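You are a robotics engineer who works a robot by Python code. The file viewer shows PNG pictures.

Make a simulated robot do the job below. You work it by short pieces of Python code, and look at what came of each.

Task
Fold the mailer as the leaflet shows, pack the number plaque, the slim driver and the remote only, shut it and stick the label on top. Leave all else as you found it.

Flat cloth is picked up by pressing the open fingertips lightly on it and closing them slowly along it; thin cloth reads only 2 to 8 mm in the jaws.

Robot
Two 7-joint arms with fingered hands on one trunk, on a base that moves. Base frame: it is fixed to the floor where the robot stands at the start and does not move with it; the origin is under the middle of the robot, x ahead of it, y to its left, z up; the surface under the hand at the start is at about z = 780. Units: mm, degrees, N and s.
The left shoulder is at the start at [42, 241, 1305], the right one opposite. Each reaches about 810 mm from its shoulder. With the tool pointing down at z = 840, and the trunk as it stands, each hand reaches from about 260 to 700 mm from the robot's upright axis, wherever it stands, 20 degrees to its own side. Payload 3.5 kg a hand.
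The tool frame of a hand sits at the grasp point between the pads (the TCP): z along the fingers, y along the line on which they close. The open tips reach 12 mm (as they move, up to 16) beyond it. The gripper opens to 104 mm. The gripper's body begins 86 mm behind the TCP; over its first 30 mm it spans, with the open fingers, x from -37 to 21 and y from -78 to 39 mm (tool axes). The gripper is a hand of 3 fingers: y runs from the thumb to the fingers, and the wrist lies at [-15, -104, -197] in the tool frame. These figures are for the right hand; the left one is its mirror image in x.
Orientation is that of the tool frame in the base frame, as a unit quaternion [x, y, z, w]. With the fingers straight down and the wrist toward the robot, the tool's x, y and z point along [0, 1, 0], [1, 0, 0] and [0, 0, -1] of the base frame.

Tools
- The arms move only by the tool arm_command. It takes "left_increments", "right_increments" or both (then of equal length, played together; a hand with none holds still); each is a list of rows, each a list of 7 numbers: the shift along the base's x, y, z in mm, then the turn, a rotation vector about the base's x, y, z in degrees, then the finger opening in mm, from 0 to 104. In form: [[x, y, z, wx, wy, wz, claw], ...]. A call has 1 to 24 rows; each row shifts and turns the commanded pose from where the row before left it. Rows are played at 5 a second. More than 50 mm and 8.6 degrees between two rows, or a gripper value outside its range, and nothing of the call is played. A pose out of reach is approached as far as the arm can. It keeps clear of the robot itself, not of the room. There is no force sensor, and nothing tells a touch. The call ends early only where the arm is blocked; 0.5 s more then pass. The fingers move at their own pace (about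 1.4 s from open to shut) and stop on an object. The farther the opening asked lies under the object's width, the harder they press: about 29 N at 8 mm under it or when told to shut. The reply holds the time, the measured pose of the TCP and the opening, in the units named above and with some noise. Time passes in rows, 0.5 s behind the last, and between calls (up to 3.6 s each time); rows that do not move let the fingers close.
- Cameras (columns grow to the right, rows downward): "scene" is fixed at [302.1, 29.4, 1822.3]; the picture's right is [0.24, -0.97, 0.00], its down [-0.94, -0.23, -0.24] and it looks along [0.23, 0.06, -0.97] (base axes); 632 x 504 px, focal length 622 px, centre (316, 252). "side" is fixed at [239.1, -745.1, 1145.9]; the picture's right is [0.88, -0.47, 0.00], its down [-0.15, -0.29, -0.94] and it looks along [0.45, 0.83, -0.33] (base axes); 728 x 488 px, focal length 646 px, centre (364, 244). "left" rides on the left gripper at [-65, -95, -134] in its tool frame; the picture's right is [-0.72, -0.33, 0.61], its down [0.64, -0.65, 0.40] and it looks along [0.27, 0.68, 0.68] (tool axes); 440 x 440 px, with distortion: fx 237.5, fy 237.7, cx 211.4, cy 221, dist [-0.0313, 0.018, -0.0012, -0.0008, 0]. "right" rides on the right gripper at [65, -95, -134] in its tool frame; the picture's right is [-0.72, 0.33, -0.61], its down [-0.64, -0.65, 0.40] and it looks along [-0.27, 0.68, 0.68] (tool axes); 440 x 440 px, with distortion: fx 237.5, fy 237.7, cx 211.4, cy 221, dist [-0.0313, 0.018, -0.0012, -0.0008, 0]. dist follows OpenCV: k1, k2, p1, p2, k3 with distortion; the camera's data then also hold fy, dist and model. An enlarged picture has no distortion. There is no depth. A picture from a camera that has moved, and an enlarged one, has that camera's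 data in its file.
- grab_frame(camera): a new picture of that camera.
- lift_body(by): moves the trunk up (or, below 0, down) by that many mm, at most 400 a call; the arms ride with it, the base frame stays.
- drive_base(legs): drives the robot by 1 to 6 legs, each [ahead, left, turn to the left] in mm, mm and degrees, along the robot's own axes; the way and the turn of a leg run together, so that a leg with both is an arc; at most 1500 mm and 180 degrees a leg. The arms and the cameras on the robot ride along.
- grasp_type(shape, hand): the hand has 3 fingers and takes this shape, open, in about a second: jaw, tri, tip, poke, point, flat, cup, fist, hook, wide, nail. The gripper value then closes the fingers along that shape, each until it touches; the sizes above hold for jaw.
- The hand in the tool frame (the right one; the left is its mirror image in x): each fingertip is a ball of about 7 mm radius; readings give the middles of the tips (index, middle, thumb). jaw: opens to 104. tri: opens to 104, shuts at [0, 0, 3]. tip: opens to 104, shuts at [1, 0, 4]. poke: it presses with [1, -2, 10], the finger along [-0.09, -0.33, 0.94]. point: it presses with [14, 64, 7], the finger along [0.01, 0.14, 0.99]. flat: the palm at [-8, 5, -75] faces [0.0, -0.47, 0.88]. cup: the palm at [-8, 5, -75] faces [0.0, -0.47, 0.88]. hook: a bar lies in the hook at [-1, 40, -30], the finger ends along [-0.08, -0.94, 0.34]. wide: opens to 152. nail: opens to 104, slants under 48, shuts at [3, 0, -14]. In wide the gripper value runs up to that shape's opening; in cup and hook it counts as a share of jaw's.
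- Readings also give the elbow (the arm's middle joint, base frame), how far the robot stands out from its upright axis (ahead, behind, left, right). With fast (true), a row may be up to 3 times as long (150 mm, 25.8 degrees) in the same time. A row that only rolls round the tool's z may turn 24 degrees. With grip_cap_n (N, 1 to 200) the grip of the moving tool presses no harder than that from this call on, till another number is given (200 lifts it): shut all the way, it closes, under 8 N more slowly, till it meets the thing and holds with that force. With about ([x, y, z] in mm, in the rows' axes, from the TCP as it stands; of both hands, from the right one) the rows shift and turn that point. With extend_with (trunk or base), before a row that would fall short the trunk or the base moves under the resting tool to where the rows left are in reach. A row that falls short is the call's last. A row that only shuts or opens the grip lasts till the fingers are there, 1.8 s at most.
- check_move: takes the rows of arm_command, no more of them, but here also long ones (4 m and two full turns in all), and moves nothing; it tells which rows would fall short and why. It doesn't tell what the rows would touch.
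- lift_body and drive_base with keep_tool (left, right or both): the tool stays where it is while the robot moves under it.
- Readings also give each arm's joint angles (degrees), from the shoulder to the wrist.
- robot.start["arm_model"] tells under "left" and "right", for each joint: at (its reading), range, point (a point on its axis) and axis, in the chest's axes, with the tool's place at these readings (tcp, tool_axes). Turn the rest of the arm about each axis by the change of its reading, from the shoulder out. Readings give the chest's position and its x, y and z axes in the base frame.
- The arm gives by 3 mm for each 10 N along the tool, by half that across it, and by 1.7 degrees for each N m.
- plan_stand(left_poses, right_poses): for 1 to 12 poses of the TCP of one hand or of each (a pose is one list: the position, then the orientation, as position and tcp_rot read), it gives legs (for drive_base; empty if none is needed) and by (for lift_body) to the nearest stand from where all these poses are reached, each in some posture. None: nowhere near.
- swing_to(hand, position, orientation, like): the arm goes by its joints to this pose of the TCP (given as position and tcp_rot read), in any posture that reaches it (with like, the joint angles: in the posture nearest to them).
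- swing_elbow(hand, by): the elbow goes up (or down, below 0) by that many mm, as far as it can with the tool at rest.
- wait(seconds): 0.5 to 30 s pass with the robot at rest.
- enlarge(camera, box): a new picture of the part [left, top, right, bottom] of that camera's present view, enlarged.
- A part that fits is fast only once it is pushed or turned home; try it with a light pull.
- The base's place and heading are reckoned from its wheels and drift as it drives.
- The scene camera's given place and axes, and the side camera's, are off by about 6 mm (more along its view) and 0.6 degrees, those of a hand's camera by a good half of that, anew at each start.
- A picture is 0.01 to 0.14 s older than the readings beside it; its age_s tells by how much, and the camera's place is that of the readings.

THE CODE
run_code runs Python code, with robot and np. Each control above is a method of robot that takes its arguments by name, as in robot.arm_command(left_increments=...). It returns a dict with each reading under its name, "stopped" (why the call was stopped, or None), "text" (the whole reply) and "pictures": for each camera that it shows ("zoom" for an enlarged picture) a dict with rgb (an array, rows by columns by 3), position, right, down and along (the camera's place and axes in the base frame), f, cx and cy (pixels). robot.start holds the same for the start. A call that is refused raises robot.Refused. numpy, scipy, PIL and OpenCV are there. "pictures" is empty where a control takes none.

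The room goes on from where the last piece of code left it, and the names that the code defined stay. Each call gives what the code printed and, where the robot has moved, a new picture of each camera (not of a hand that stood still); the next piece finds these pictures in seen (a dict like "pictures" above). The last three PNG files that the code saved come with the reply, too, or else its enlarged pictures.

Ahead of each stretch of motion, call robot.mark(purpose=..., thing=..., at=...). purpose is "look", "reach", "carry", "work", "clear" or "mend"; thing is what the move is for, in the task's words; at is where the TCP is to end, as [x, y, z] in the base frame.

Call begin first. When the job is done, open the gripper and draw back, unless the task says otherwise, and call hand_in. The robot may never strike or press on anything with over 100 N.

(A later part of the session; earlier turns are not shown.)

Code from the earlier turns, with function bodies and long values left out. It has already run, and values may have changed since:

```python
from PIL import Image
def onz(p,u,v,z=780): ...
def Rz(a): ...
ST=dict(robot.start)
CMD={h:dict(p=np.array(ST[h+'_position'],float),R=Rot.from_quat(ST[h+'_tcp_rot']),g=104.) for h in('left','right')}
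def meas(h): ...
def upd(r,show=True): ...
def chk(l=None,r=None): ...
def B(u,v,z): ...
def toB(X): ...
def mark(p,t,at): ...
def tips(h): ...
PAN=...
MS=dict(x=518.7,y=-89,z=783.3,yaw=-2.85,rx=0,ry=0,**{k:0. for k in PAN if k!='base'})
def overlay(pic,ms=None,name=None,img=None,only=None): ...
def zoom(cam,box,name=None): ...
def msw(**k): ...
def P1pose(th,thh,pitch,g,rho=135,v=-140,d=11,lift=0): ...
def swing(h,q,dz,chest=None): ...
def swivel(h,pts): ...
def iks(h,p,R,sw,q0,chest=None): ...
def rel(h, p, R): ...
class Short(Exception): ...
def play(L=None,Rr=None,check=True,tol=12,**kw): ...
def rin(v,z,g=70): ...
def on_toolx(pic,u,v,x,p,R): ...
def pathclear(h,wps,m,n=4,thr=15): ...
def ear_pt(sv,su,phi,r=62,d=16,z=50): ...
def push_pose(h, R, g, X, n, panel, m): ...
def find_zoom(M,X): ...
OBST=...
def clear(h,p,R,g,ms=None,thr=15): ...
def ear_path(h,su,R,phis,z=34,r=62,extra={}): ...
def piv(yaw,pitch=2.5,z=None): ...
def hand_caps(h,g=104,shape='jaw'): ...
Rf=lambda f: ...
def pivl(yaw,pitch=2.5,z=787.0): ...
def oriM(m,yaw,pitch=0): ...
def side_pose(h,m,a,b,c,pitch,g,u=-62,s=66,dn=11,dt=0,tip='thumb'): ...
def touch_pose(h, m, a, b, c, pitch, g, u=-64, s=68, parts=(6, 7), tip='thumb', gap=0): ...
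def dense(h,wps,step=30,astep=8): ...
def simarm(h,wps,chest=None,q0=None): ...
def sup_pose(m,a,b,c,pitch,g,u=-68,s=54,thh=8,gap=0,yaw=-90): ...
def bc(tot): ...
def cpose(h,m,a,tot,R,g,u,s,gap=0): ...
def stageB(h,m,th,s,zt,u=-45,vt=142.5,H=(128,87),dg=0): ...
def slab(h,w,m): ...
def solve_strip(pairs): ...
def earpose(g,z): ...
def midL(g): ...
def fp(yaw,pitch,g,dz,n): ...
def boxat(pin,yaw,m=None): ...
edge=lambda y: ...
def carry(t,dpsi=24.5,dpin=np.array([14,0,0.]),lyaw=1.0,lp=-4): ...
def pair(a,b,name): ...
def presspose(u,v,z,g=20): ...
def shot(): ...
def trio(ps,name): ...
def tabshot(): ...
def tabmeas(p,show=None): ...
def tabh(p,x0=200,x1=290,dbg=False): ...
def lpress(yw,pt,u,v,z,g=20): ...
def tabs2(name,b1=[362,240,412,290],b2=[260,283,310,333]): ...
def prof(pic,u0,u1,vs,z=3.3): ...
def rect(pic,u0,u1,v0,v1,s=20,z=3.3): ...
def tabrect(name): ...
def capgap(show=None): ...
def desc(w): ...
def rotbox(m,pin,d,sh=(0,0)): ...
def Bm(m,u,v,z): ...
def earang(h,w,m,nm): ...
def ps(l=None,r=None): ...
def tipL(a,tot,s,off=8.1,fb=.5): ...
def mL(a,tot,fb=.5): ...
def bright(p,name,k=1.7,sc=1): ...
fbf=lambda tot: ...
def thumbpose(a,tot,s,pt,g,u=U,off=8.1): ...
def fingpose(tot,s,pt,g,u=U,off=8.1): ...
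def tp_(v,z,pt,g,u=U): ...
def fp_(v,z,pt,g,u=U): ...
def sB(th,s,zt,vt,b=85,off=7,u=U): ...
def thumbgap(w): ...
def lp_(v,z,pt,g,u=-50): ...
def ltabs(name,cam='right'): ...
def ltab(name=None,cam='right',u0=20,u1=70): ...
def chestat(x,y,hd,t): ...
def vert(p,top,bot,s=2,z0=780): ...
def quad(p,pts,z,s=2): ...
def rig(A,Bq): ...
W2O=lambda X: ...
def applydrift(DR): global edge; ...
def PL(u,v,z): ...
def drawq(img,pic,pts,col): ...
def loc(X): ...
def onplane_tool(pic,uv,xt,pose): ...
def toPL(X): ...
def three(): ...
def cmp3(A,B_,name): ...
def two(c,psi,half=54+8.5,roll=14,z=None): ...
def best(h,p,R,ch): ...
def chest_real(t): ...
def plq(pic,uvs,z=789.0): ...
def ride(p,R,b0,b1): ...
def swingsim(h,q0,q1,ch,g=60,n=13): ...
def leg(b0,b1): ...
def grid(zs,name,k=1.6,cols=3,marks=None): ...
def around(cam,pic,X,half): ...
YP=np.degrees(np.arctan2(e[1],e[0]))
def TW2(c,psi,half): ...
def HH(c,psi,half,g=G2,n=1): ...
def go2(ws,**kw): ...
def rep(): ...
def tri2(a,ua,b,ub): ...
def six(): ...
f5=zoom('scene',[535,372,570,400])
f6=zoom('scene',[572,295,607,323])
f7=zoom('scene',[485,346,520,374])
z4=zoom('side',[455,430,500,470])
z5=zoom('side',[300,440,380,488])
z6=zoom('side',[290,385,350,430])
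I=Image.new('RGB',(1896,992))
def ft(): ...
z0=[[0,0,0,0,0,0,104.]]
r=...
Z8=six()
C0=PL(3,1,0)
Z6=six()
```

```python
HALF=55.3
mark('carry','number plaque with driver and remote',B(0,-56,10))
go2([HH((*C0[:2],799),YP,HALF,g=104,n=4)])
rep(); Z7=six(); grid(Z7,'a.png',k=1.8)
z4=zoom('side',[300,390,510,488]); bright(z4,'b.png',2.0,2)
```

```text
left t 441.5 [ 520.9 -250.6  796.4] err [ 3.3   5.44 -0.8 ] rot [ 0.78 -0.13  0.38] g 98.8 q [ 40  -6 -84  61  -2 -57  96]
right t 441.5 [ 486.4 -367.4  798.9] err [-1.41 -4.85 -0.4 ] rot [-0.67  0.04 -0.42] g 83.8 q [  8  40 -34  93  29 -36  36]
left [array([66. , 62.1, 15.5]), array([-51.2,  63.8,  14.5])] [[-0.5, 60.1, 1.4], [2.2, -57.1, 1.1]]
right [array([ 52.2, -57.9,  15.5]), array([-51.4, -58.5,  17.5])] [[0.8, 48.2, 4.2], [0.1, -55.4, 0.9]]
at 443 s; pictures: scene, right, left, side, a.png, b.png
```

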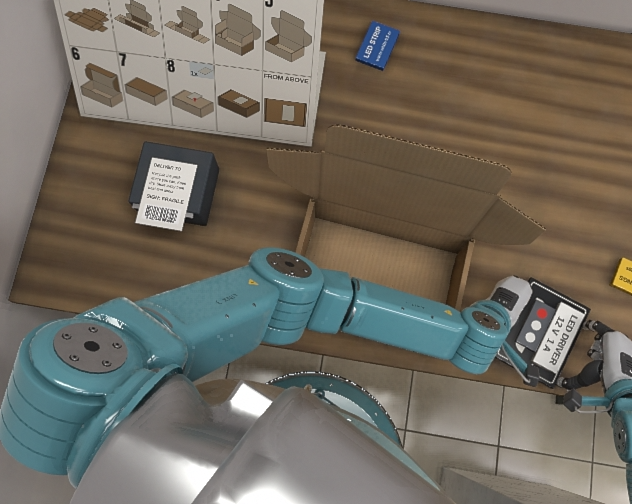

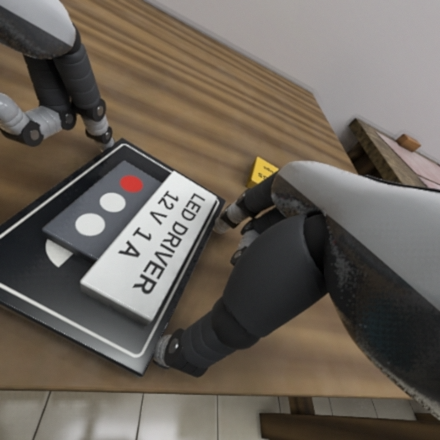

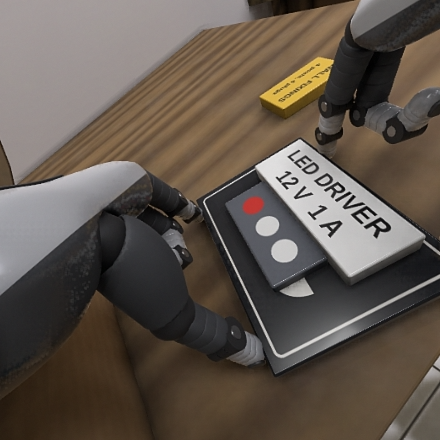

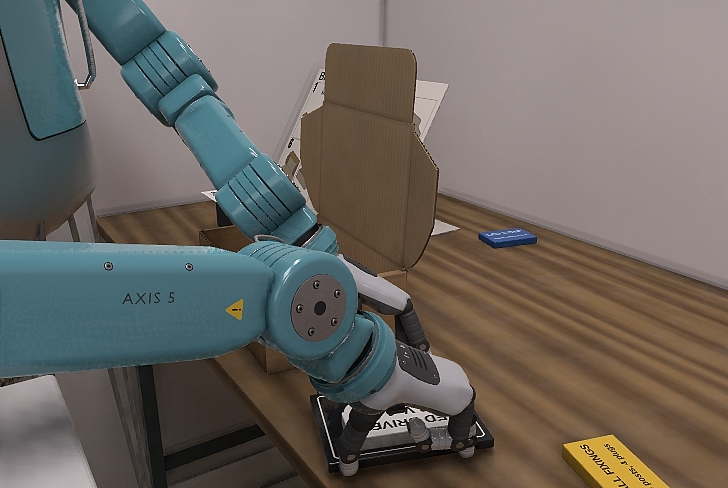

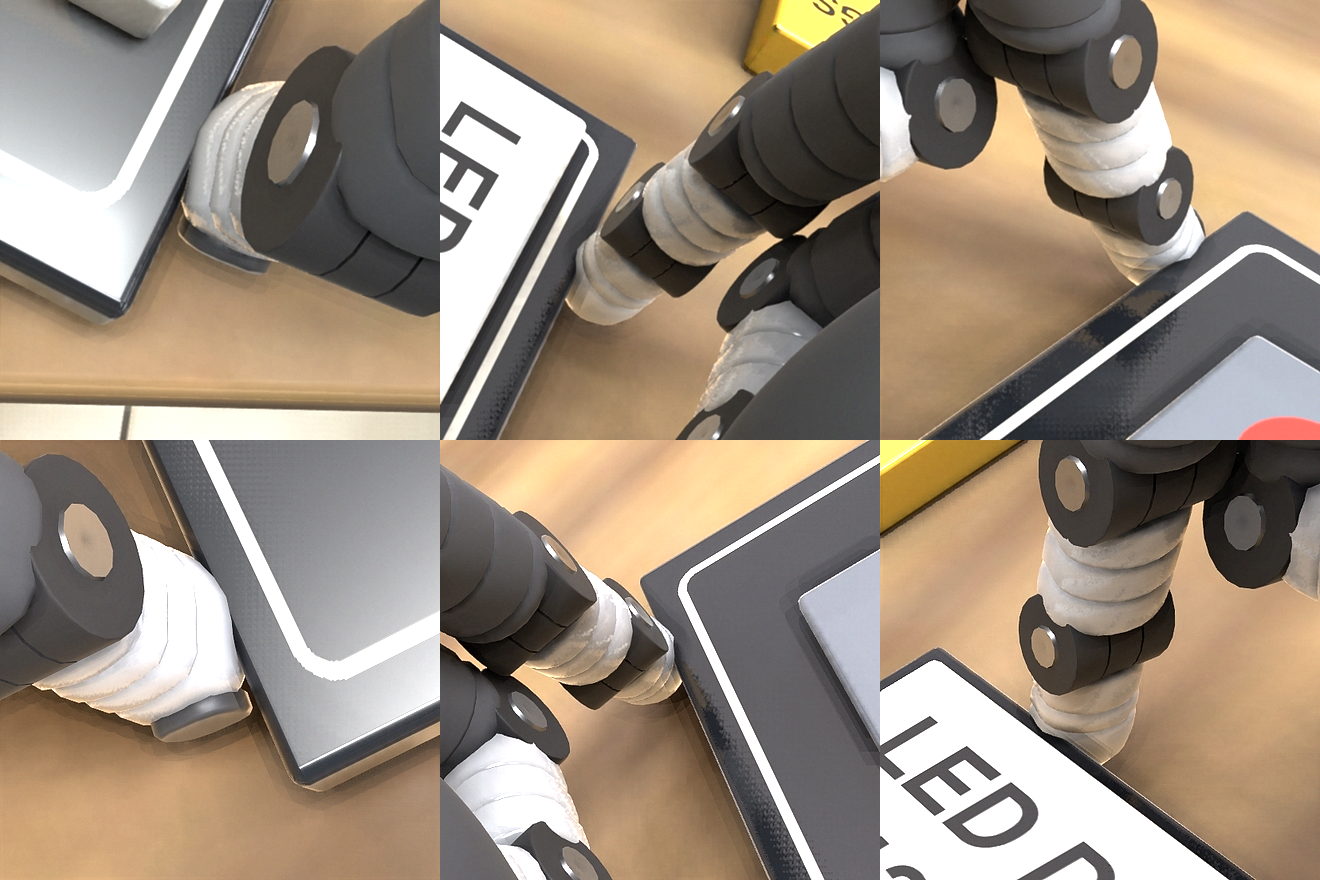

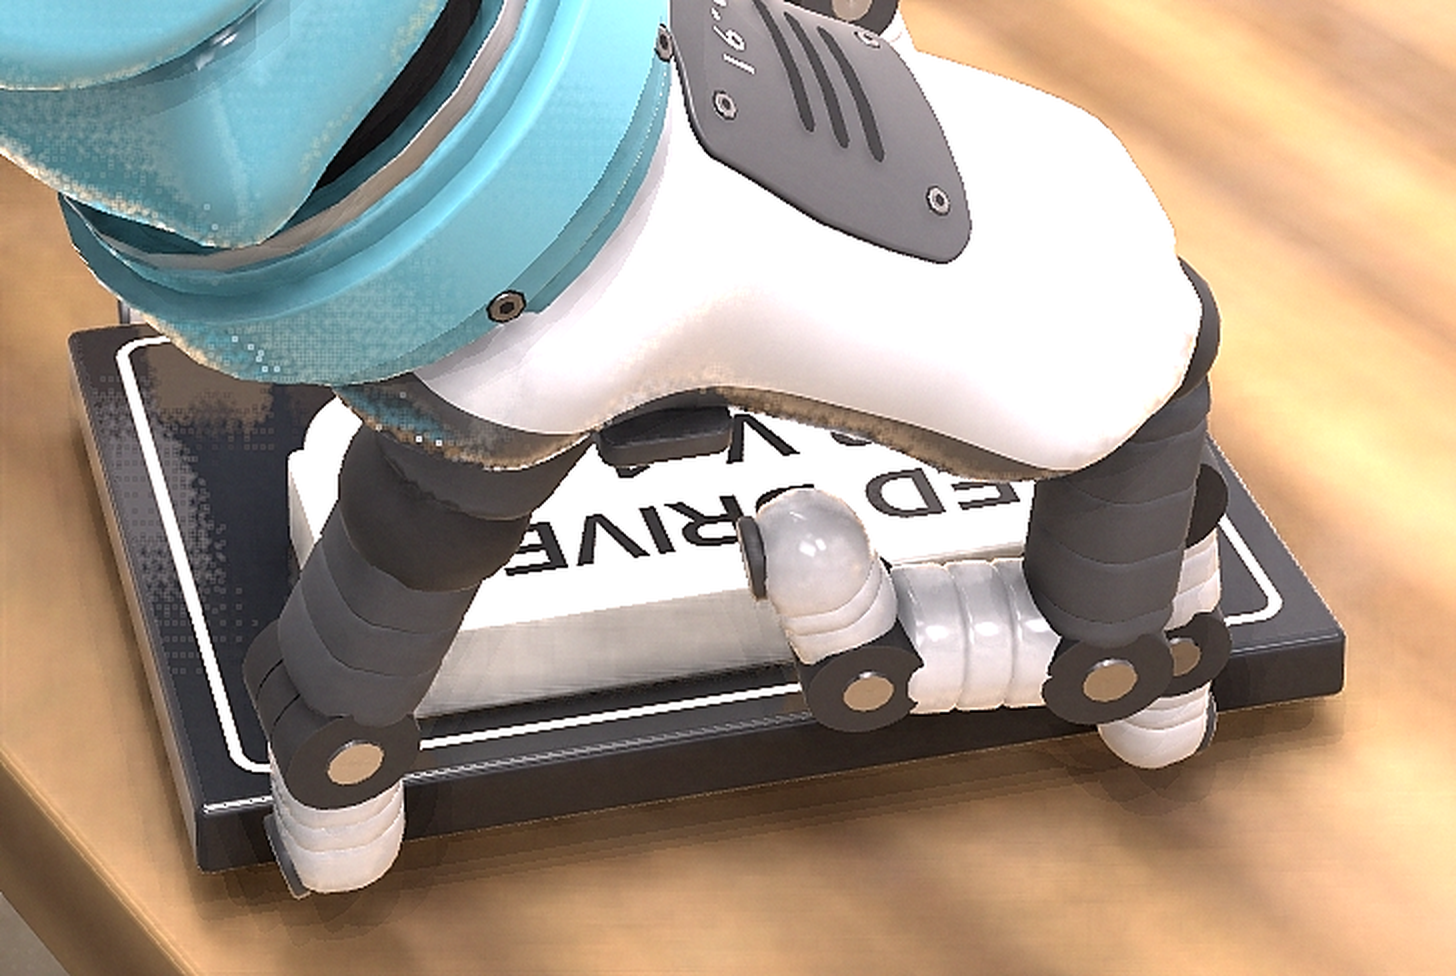

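```python
FL,g1,_=tri2(Z7[2],(364,211),Z7[4],(202,139)); FR,g2,_=tri2(Z7[1],(195,145),Z7[5],(55,207)); print(loc(FL),loc(FR),g1,g2)
e=FL-FR; ypl=np.degrees(np.arctan2(e[1],e[0]))-90; cpl=(FL+FR)/2-Rz(ypl).apply([74,0,0]); offp=Rz(-YP).apply(cpl-np.r_[C0[:2],799]); print('offset',offp,'dyaw',ypl-YP)
OBST.pop('plaque',None)
psiB=MS['yaw']-(ypl-YP)
cB=B(1.5,0,0)-Rz(psiB).apply([offp[0],offp[1],0]); print(cB,psiB)
WP=[HH((*C0[:2],830),YP,HALF,g=104,n=2),HH((C0[0]-4,C0[1]+6,875),YP+2,HALF,g=104,n=2),HH((C0[0]-4,C0[1]+30,903),YP+5,HALF,g=104,n=2),HH((500,-160,905),-5,HALF,g=104,n=5),HH((cB[0]-3,-60,905),psiB,HALF,g=104,n=4),HH((*cB[:2],900),psiB,HALF,g=104,n=3)]
WD=[HH((*cB[:2],795),psiB,HALF,g=104,n=4)]
for h in('left','right'):
    print(h); pathclear(h,[w[h] for w in WP+WD],MS,n=3,thr=18)
x=chk(l=[w['left'][:3] for w in WP+WD],r=[w['right'][:3] for w in WP+WD])
```

```text
[80.4 57.3 17.3] [ 82.5 -52.7  15.5] 0.3 0.1
offset [ 4.49 -0.13 -2.63] dyaw 1.0972813078456927
[520.22 -22.62 780.  ] -2.3972813078456925
left
   [  -0. -233.   28.] TABLETOP/m3 14 table/m3 14
   [  -0. -233.   38.] TABLETOP/m3 24 
   [  -9. -210.  112.] flapR/m1+18
   [ -13. -122.  123.] stripR/m3-16
   [-1. 55. 48.] back/m2+18
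   [-1. 55. 13.] TABLETOP/m3 -0 base/m3+_4 base/t3+_0 table/m3 -0 base/i3+1 base/m2+12 innerL/palm-15 stripL/palm-16
right
   [ -28. -340.   30.] TABLETOP/m3 16 table/m3 16
   [ -28. -340.   40.] TABLETOP/m3 27 
   [ -3. -55.  15.] TABLETOP/m3 2 base/m3+_1 base/t3+2 table/m3 2 base/i3+3 base/m2+14 innerR/palm-16 innerR/m1-17
every row is in reach
left fingertips at the last pose, as now bent (base frame): [[584.0, 30.0, 795.0], [521.0, 54.0, 838.0], [469.0, 38.0, 793.0]]
right fingertips at the last pose, as now bent (base frame): [[568.0, -78.0, 792.0], [513.0, -98.0, 838.0], [463.0, -75.0, 794.0]]
at 445 s; pictures: scene, side
```

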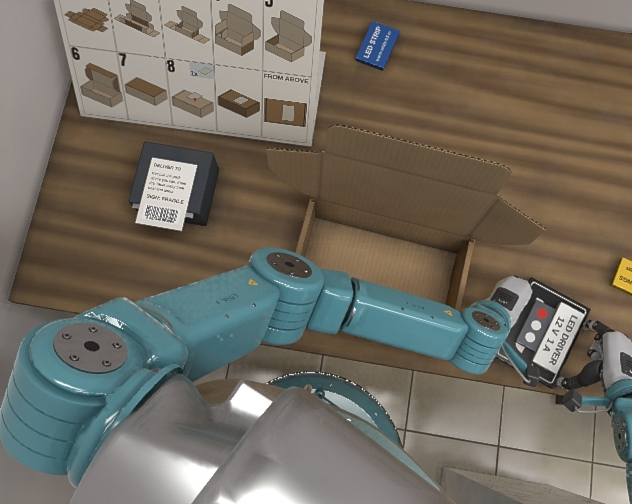

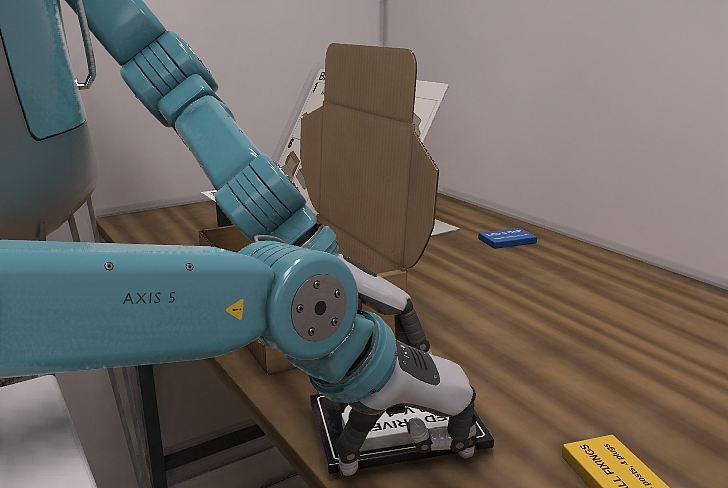

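```python
def smooth(P,n):
    P=np.array(P,float); d=np.r_[0,np.cumsum(np.linalg.norm(np.diff(P[:,:3],axis=0),axis=1))]
    t=np.linspace(0,1,n+1)[1:]; a=0.25
    s=np.where(t<a,t*t/(2*a*(1-a)),np.where(t>1-a,1-(1-t)**2/(2*a*(1-a)),(t-a/2)/(1-a)))*d[-1]
    return np.c_[[np.interp(s,d,P[:,i]) for i in range(P.shape[1])]].T
K=smooth([(*C0[:2],799,YP),(*C0[:2],830,YP),(C0[0]-4,C0[1]+4,875,YP+2),(C0[0]-6,C0[1]+16,903,YP+4)],10)
go2([HH(k[:3],k[3],HALF,g=104) for k in K])
Z8=six(); grid(Z8,'a.png',k=1.8); ft()
```

```text
left t 449.6 [ 509.6 -234.5  900.6] err [ 1.73  4.56 -0.6 ] rot [ 0.56 -0.44  0.39] g 98.8 q [ 46   0 -83  88   4 -80  97]
right t 449.6 [ 483.2 -351.6  901.7] err [-2.38 -4.21 -1.6 ] rot [-0.64  0.22 -0.53] g 83.8 q [ 10  49 -30 113  35 -51  39]
449.6 [(98.8, [[-0.3, 59.8, 0.9], [2.4, -55.7, 1.7]]), (83.8, [[0.0, 48.7, 3.8], [0.1, -55.4, 0.9]])] [[1.7, 4.6, -0.6], [-2.4, -4.2, -1.6]]
at 450 s; pictures: scene, right, left, side, a.png
```

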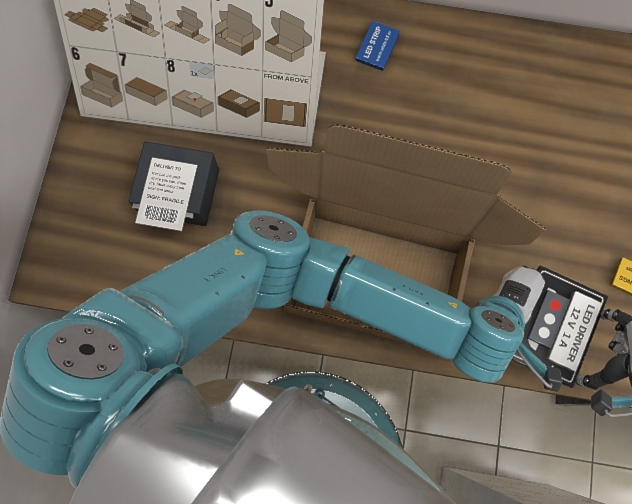

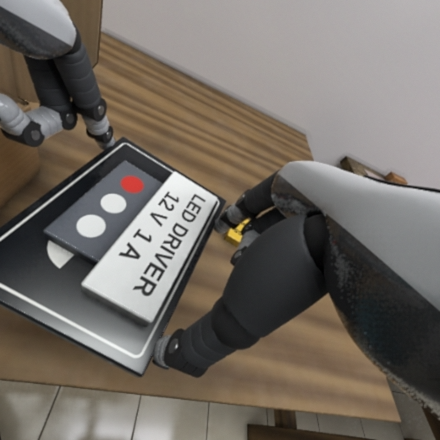

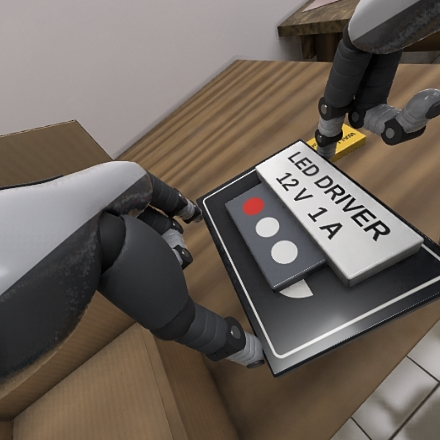

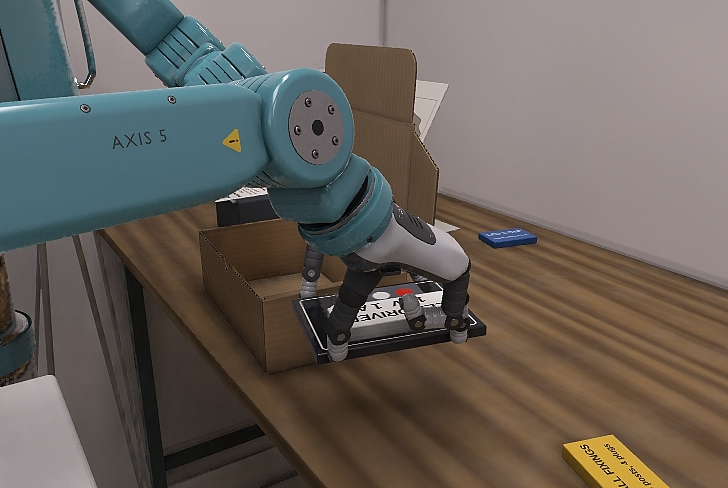

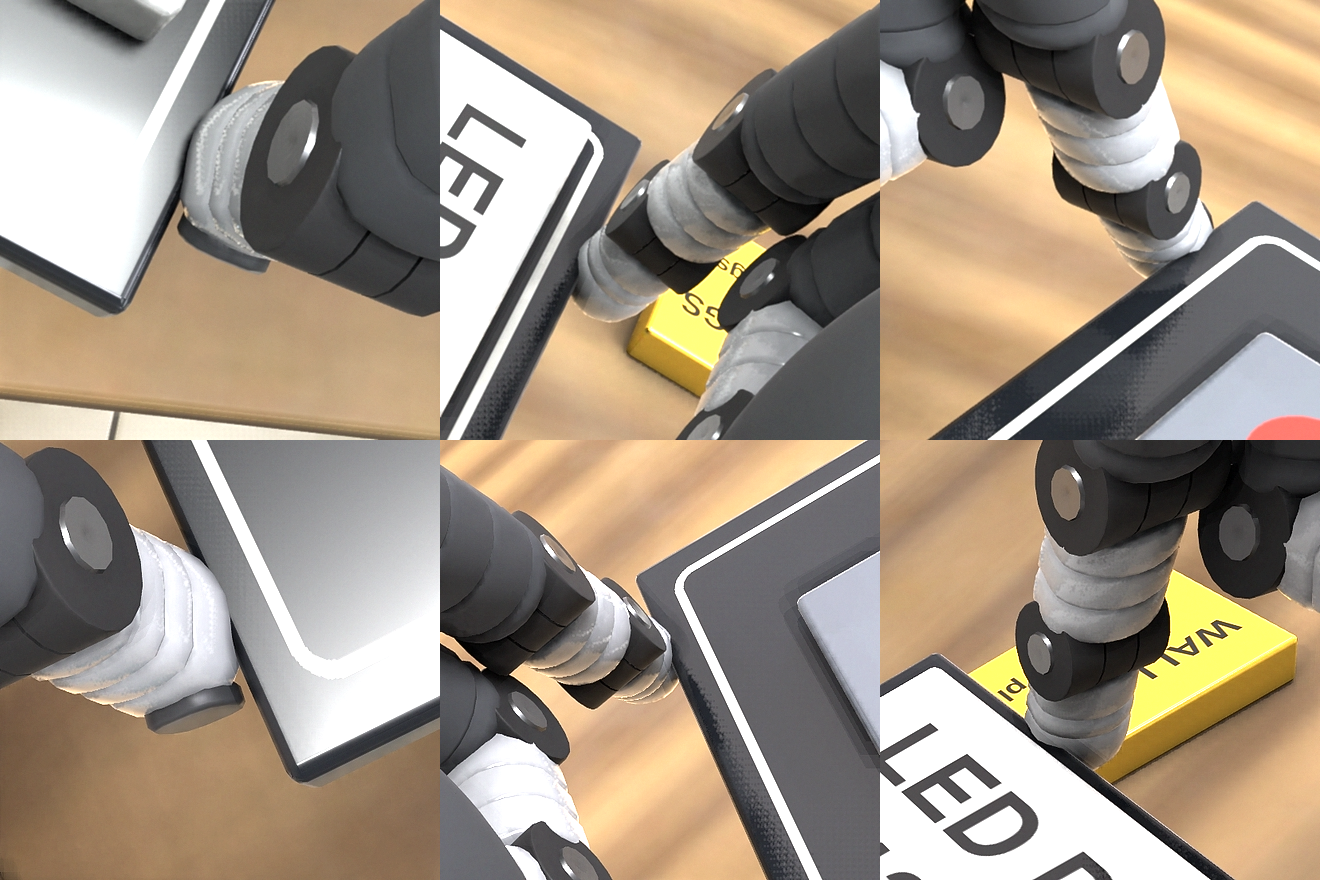

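```python
HALF=54.9
K=smooth([(C0[0]-6,C0[1]+16,903,YP+4),(497,-240,905,-8),(503,-160,905,-4),(cB[0]-3,-70,904,psiB),(*cB[:2],896,psiB)],20)
go2([HH(k[:3],k[3],HALF,g=104) for k in K])
Z9=six(); grid(Z9,'a.png',k=1.8); ft()
zs_=zoom('scene',[270,170,490,370]); bright(zs_,'b.png',1.4,2)
```

```text
left t 456.7 [525.1  36.9 893.6] err [ 1.39  4.72 -0.6 ] rot [ 0.63 -0.13  0.4 ] g 98.6 q [ 35  50 -84 129  -3 -77 108]
right t 456.7 [520.4 -83.3 894.2] err [ 1.48 -5.79 -2.1 ] rot [-0.36  0.32 -0.53] g 84.2 q [ 16  11 -51 108   3 -70  46]
456.7 [(98.6, [[-0.3, 59.8, 0.9], [2.4, -55.7, 1.7]]), (84.2, [[0.0, 48.2, 4.6], [-0.8, -56.0, 0.3]])] [[1.4, 4.7, -0.6], [1.5, -5.8, -2.1]]
at 458 s; pictures: scene, right, left, side, a.png, b.png
```

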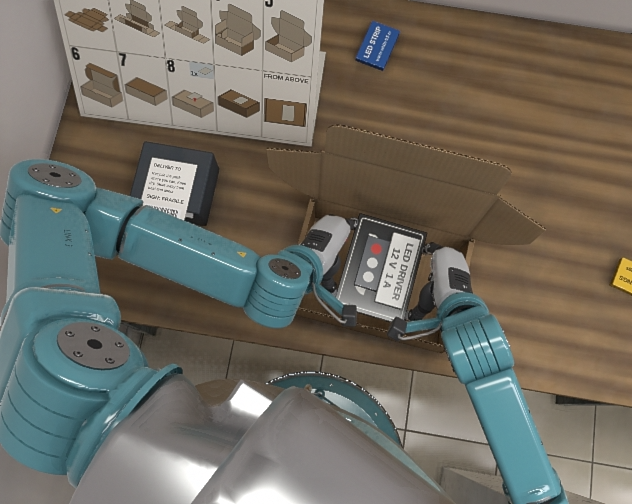

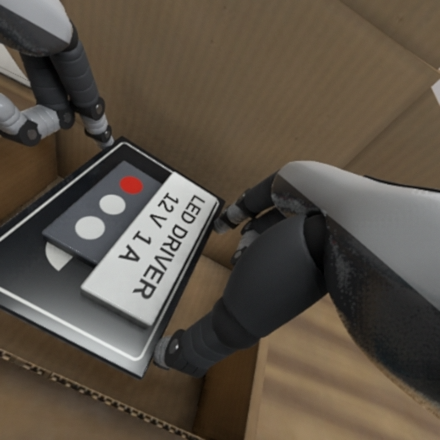

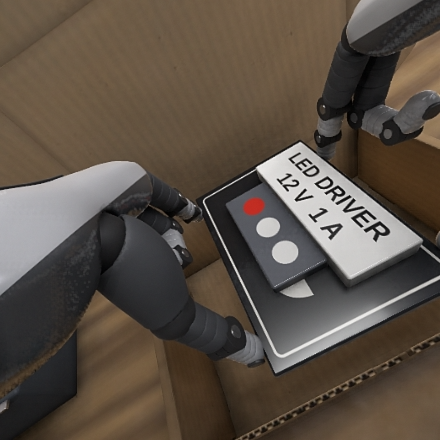

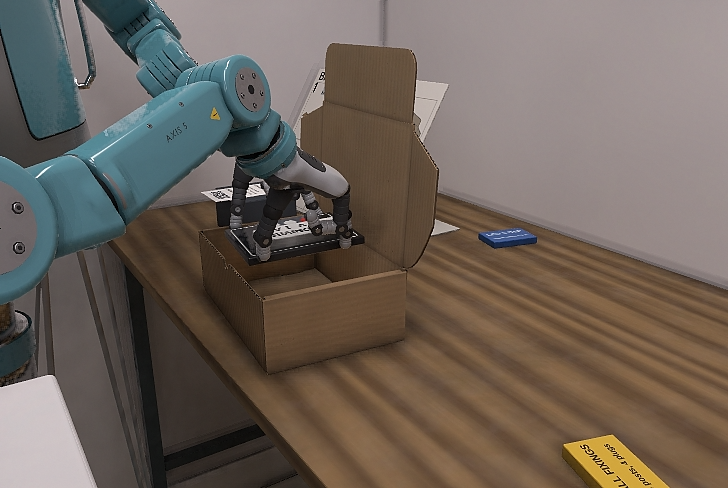

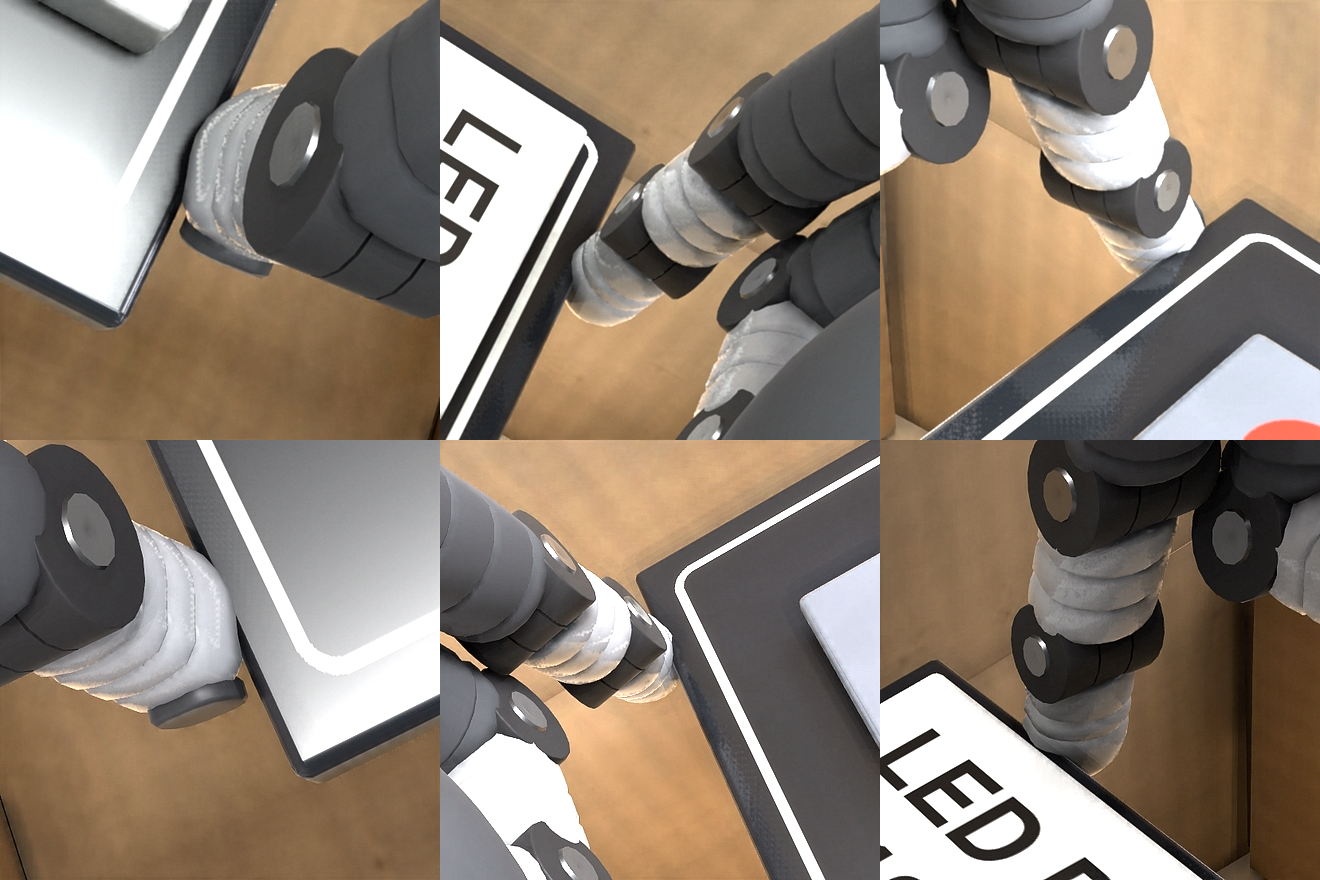

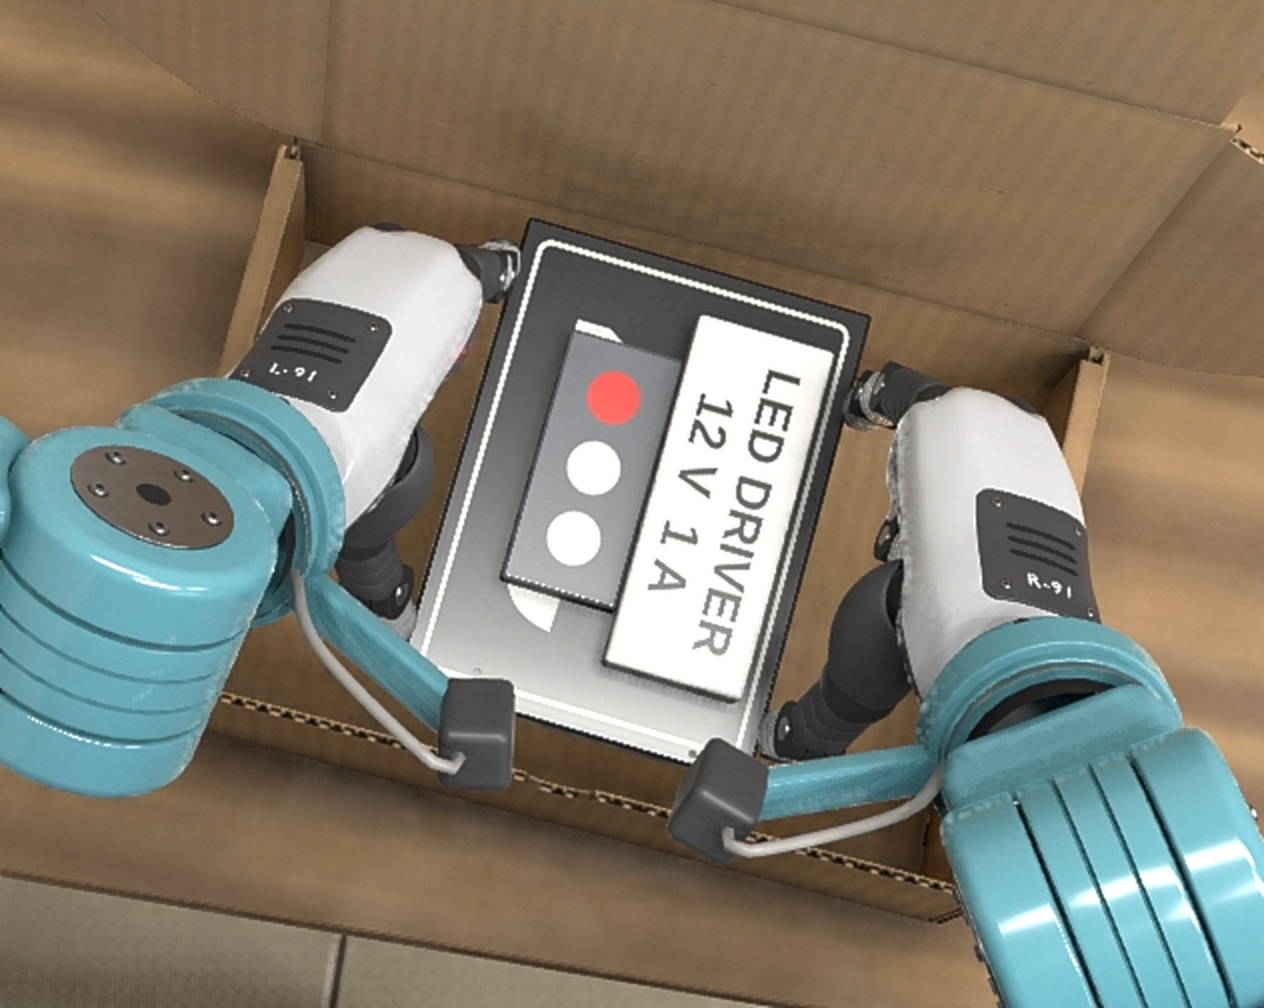

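```python
a_=toB(onz(zs_,530/2,219/2,895)); b_=toB(onz(zs_,871/2,316/2,895)); print(a_,b_, 'hinge',toB(onz(zs_,305/2,142/2,868)),toB(onz(zs_,1080/2,338/2,868)),'front',toB(onz(zs_,560/2,785/2,868)))
du=np.clip(75.5-(a_[0]+b_[0])/2,-5,5); dv=np.clip(-(a_[1]+b_[1])/2,-4,4); print(du,dv)
cB2=cB+Rz(MS['yaw']).apply([du,dv,0])
K=smooth([(*cB[:2],896,psiB),(*cB2[:2],880,psiB),(*cB2[:2],791.5,psiB)],11)
go2([HH(k[:3],k[3],HALF,g=104) for k in K])
ft(); print([np.round(toB(t),1) for h in('left','right') for t in (tips(h)[0],tips(h)[2])])
zs_=zoom('scene',[270,170,490,370]); bright(zs_,'b.png',1.4,2)
```

```text
[ 76.67  52.2  115.  ] [ 73.51 -56.5  115.  ] hinge [ 91.74 128.2   88.  ] [  92.12 -124.82   88.  ] front [-87.29   0.03  88.  ]
0.41069944552023685 2.1512586991588947
left t 462.9 [524.8  39.7 791.3] err [0.63 5.38 1.6 ] rot [0.56 0.11 0.37] g 98.5 q [ 29  43 -86 108 -13 -63 114]
right t 462.9 [520.8 -78.8 794.9] err [ 1.42 -3.43  3.1 ] rot [-0.38 -0.04 -0.34] g 84.1 q [ 14   9 -53  88  -1 -49  48]
462.9 [(98.5, [[0.4, 59.5, 2.1], [2.0, -56.0, 0.7]]), (84.1, [[0.5, 48.4, 5.4], [-0.8, -56.3, 1.0]])] [[0.6, 5.4, 1.6], [1.4, -3.4, 3.1]]
[array([59.7, 61.8,  9.4]), array([-55.8,  65. ,   9.9]), array([ 47.3, -55.3,  10.2]), array([-57.4, -54.9,  13.3])]
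at 463 s; pictures: scene, right, left, side, b.png
```

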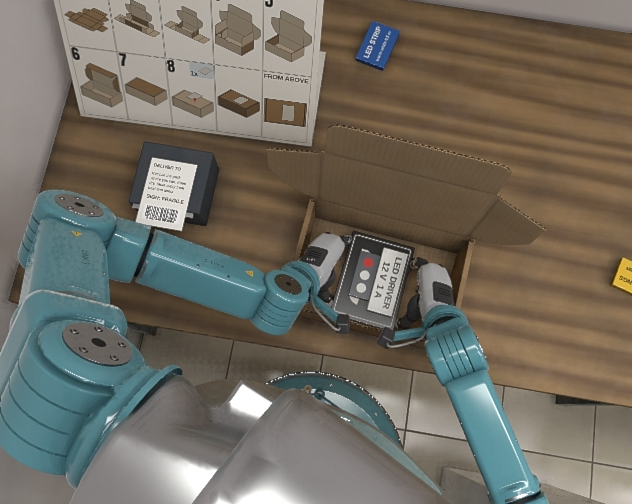

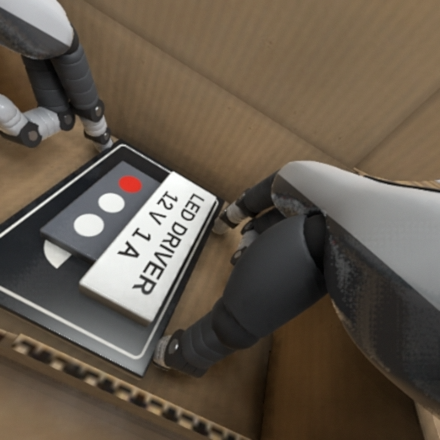

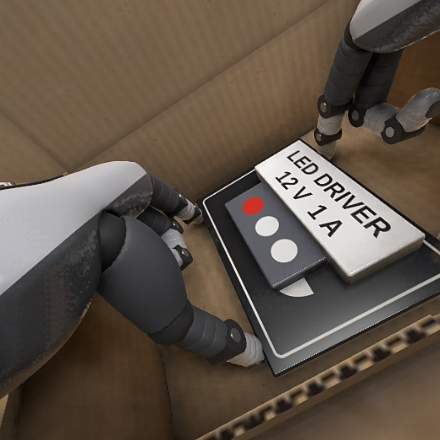

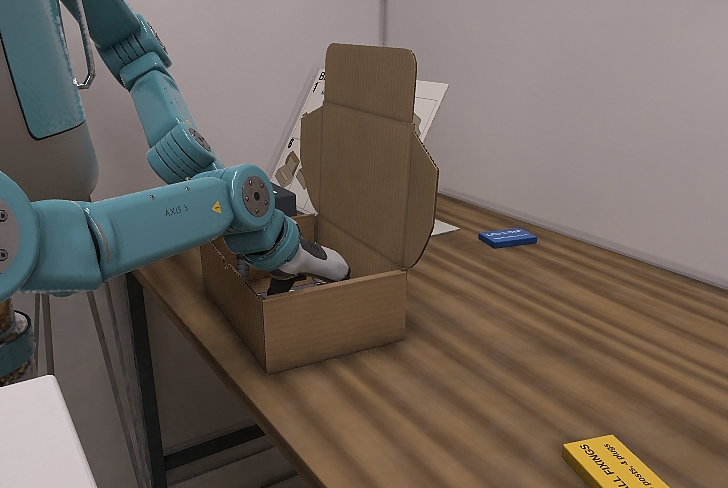

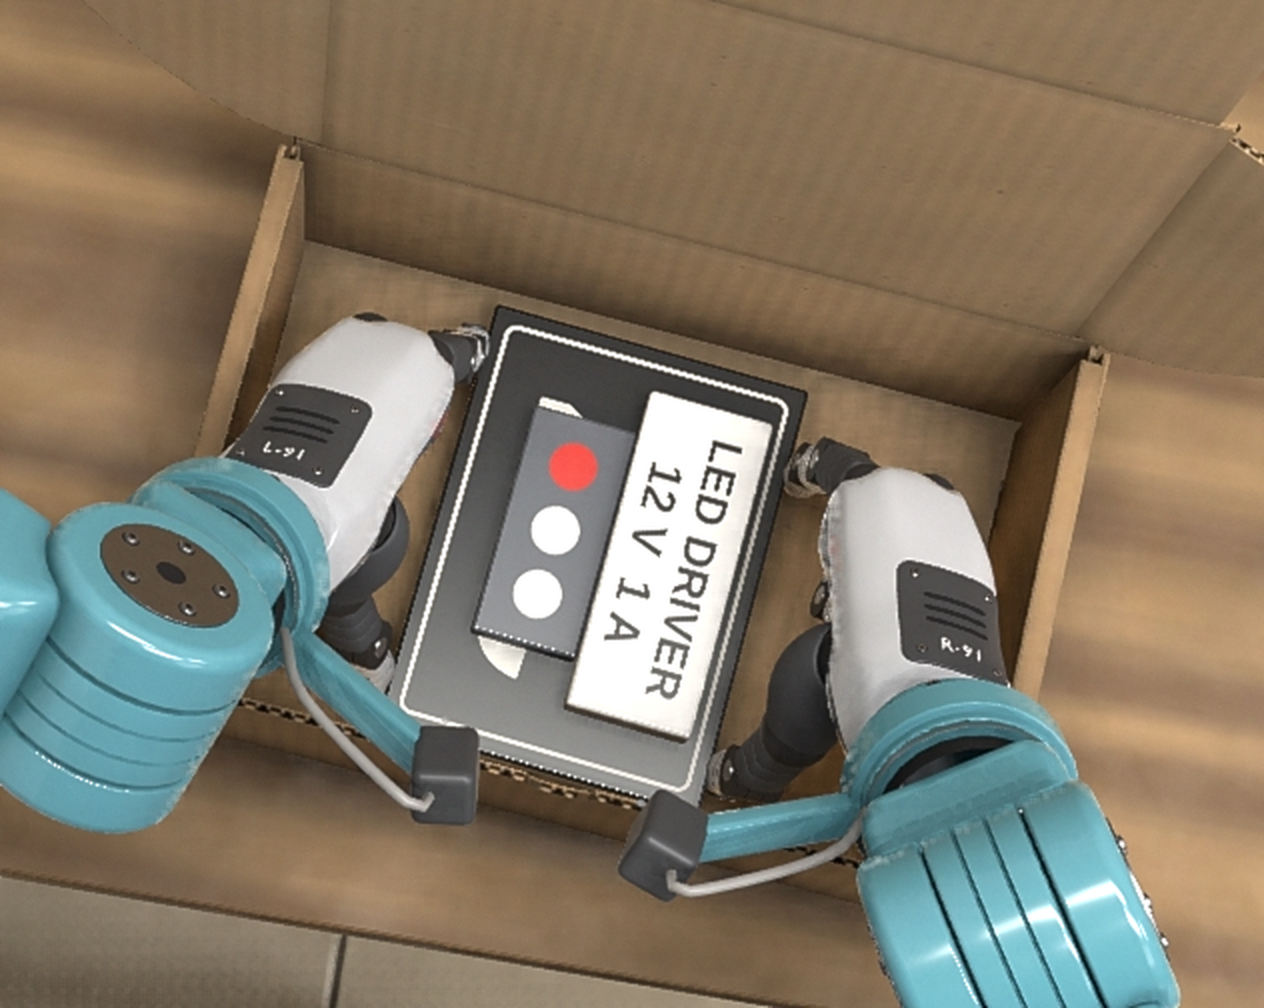

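```python
mark('clear','number plaque with driver and remote',B(0,-70,110))
go2([HH((*cB2[:2],793.5),psiB,60,g=104,n=1),HH((*cB2[:2],795),psiB,65,g=104,n=2),HH((*cB2[:2],830),psiB,68,g=104,n=2),HH((cB2[0]-3,cB2[1],895),psiB,80,g=104,n=2)])
zl_=zoom('scene',[65,35,320,145]); bright(zl_,'a.png',1.15,2)
for k,v in PAN.items(): print(k,v[0],np.round(v[1],1) if v[1] is not None else None,v[2],np.round(v[3],1).tolist())
```

```text
left t 465.2 [523.3  59.5 894.7] err [1.08 0.1  1.5 ] rot [-0.02 -0.03 -0.19] g 97.3 q [ 34  55 -84 131  -4 -73 109]
right t 465.2 [ 515.6 -102.   896.1] err [ 0.27 -1.55  0.8 ] rot [ 0.04  0.   -0.08] g 93.9 q [ 17  15 -51 110   6 -69  46]
base None None None [[-88, -131], [-88, 131], [88, 131], [88, -131]]
front base [-88   0] (0, 1, 0) [[-88.0, -131.0], [-174.7, -131.0], [-174.7, -10.0], [-164.7, 0.0], [-174.7, 10.0], [-174.7, 131.0], [-88.0, 131.0]]
back base [88  0] (0, -1, 0) [[88.0, -131.0], [174.5, -131.0], [174.5, 131.0], [88.0, 131.0]]
lid back [175   0] (0, -1, 0) [[175.5, -122.5], [344.0, -122.5], [344.0, 122.5], [175.5, 122.5]]
tuck lid [344   0] (0, -1, 0) [[344.0, -117.5], [400.0, -117.5], [415.0, -111.0], [423.3, -95.5], [423.3, 95.5], [415.0, 111.0], [400.0, 117.5], [344.0, 117.5]]
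earFL front [  0 131] (1, 0, 0) [[-90.0, 131.0], [-90.0, 210.0], [-93.5, 212.7], [-156.4, 212.5], [-168.2, 187.5], [-171.3, 131.0]]
earBL back [  0 131] (1, 0, 0) [[90.0, 131.0], [90.0, 210.0], [93.5, 212.7], [156.4, 212.5], [168.2, 187.5], [171.3, 131.0]]
flapL lid [  0.  122.5] (1, 0, 0) [[176.0, 122.5], [179.6, 139.0], [190.7, 160.0], [213.4, 184.0], [248.0, 201.0], [309.0, 200.7], [337.0, 122.5]]
sideL base [  0 131] (1, 0, 0) [[-87.4, 131.0], [-87.4, 218.0], [87.4, 218.0], [87.4, 131.0]]
stripL sideL [  0 218] (1, 0, 0) [[-83.5, 218.0], [-83.0, 227.0], [83.0, 227.0], [83.5, 218.0]]
innerL stripL [  0 227] (1, 0, 0) [[-83.0, 227.0], [-80.6, 312.0], [-62.0, 312.0], [-61.0, 315.5], [-31.0, 315.5], [-30.0, 312.0], [30.0, 312.0], [31.0, 315.5], [61.0, 315.5], [62.0, 312.0], [80.6, 312.0], [83.0, 227.0]]
earFR front [   0 -131] (-1, 0, 0) [[-90.0, -131.0], [-90.0, -210.0], [-93.5, -212.7], [-156.4, -212.5], [-168.2, -187.5], [-171.3, -131.0]]
earBR back [   0 -131] (-1, 0, 0) [[90.0, -131.0], [90.0, -210.0], [93.5, -212.7], [156.4, -212.5], [168.2, -187.5], [171.3, -131.0]]
flapR lid [   0.  -122.5] (-1, 0, 0) [[176.0, -122.5], [179.6, -139.0], [190.7, -160.0], [213.4, -184.0], [248.0, -201.0], [309.0, -200.7], [337.0, -122.5]]
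sideR base [   0 -131] (-1, 0, 0) [[-87.4, -131.0], [-87.4, -218.0], [87.4, -218.0], [87.4, -131.0]]
stripR sideR [   0 -218] (-1, 0, 0) [[-83.5, -218.0], [-83.0, -227.0], [83.0, -227.0], [83.5, -218.0]]
innerR stripR [   0 -227] (-1, 0, 0) [[-83.0, -227.0], [-80.6, -312.0], [-62.0, -312.0], [-61.0, -315.5], [-31.0, -315.5], [-30.0, -312.0], [30.0, -312.0], [31.0, -315.5], [61.0, -315.5], [62.0, -312.0], [80.6, -312.0], [83.0, -227.0]]
at 465 s; pictures: scene, right, left, side, a.png
```

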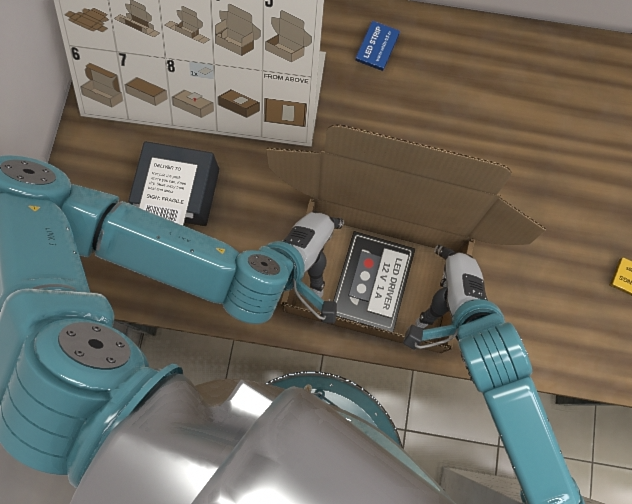

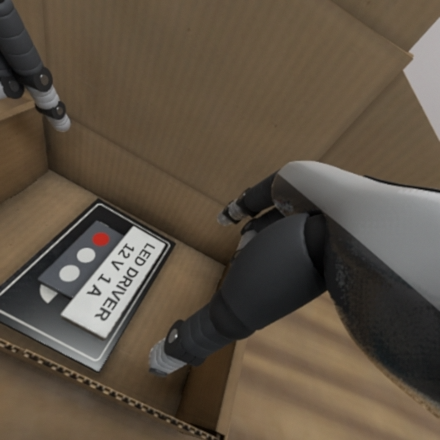

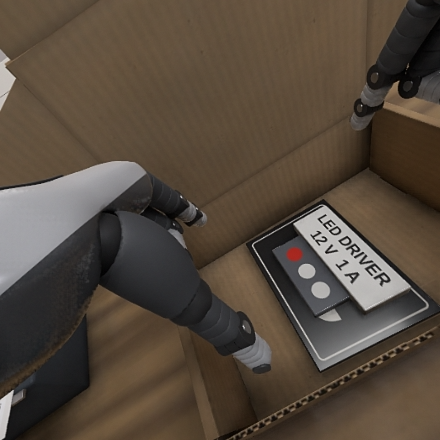

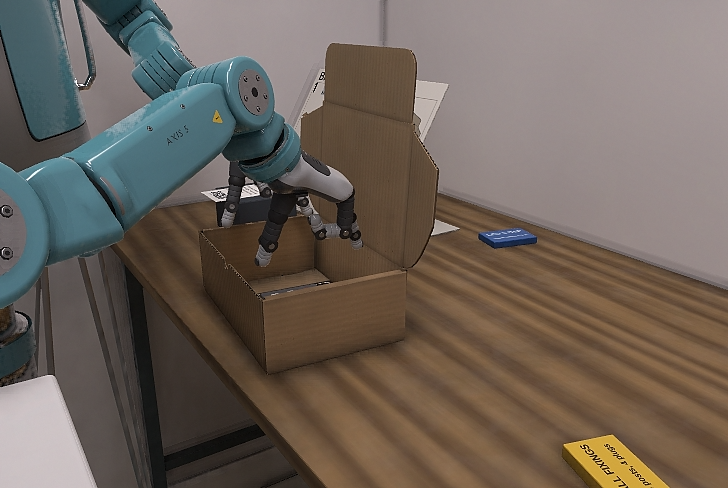

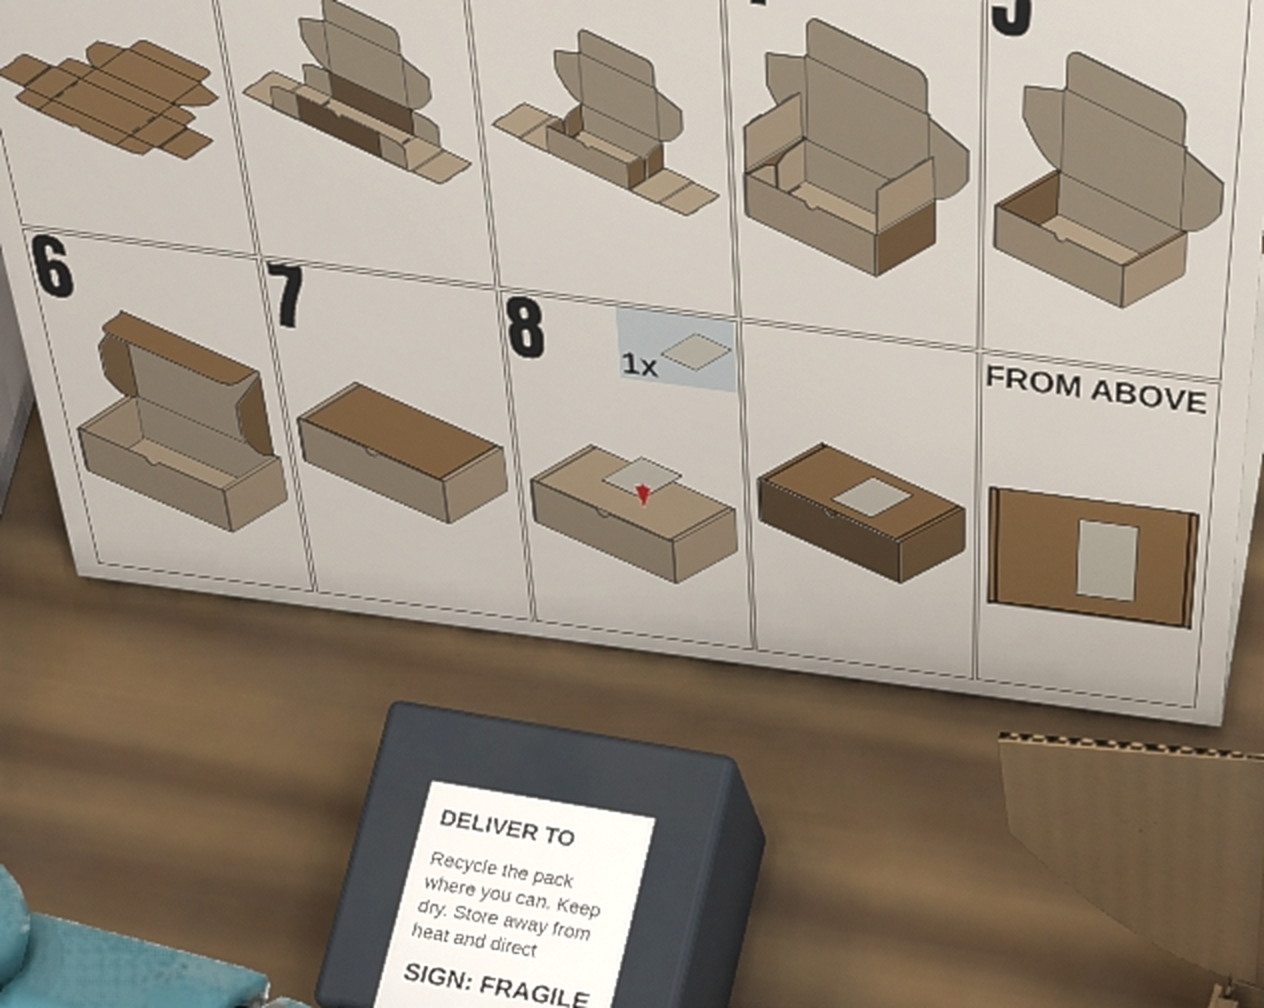

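```python
zA=zoom('scene',[255,100,555,340]); zB=zoom('side',[210,20,530,290])
ONLY=['back','lid','tuck','flapL','flapR','front','sideR','sideL']
Image.fromarray(overlay(zA,MS,only=ONLY)).resize((1264,1008),Image.LANCZOS).save('a.png')
Image.fromarray(overlay(zB,MS,only=ONLY)).resize((1456,976),Image.LANCZOS).save('b.png')
bright(zB,'c.png',1.5,2)
```

```text
at 467 s; pictures: a.png, b.png, c.png
```

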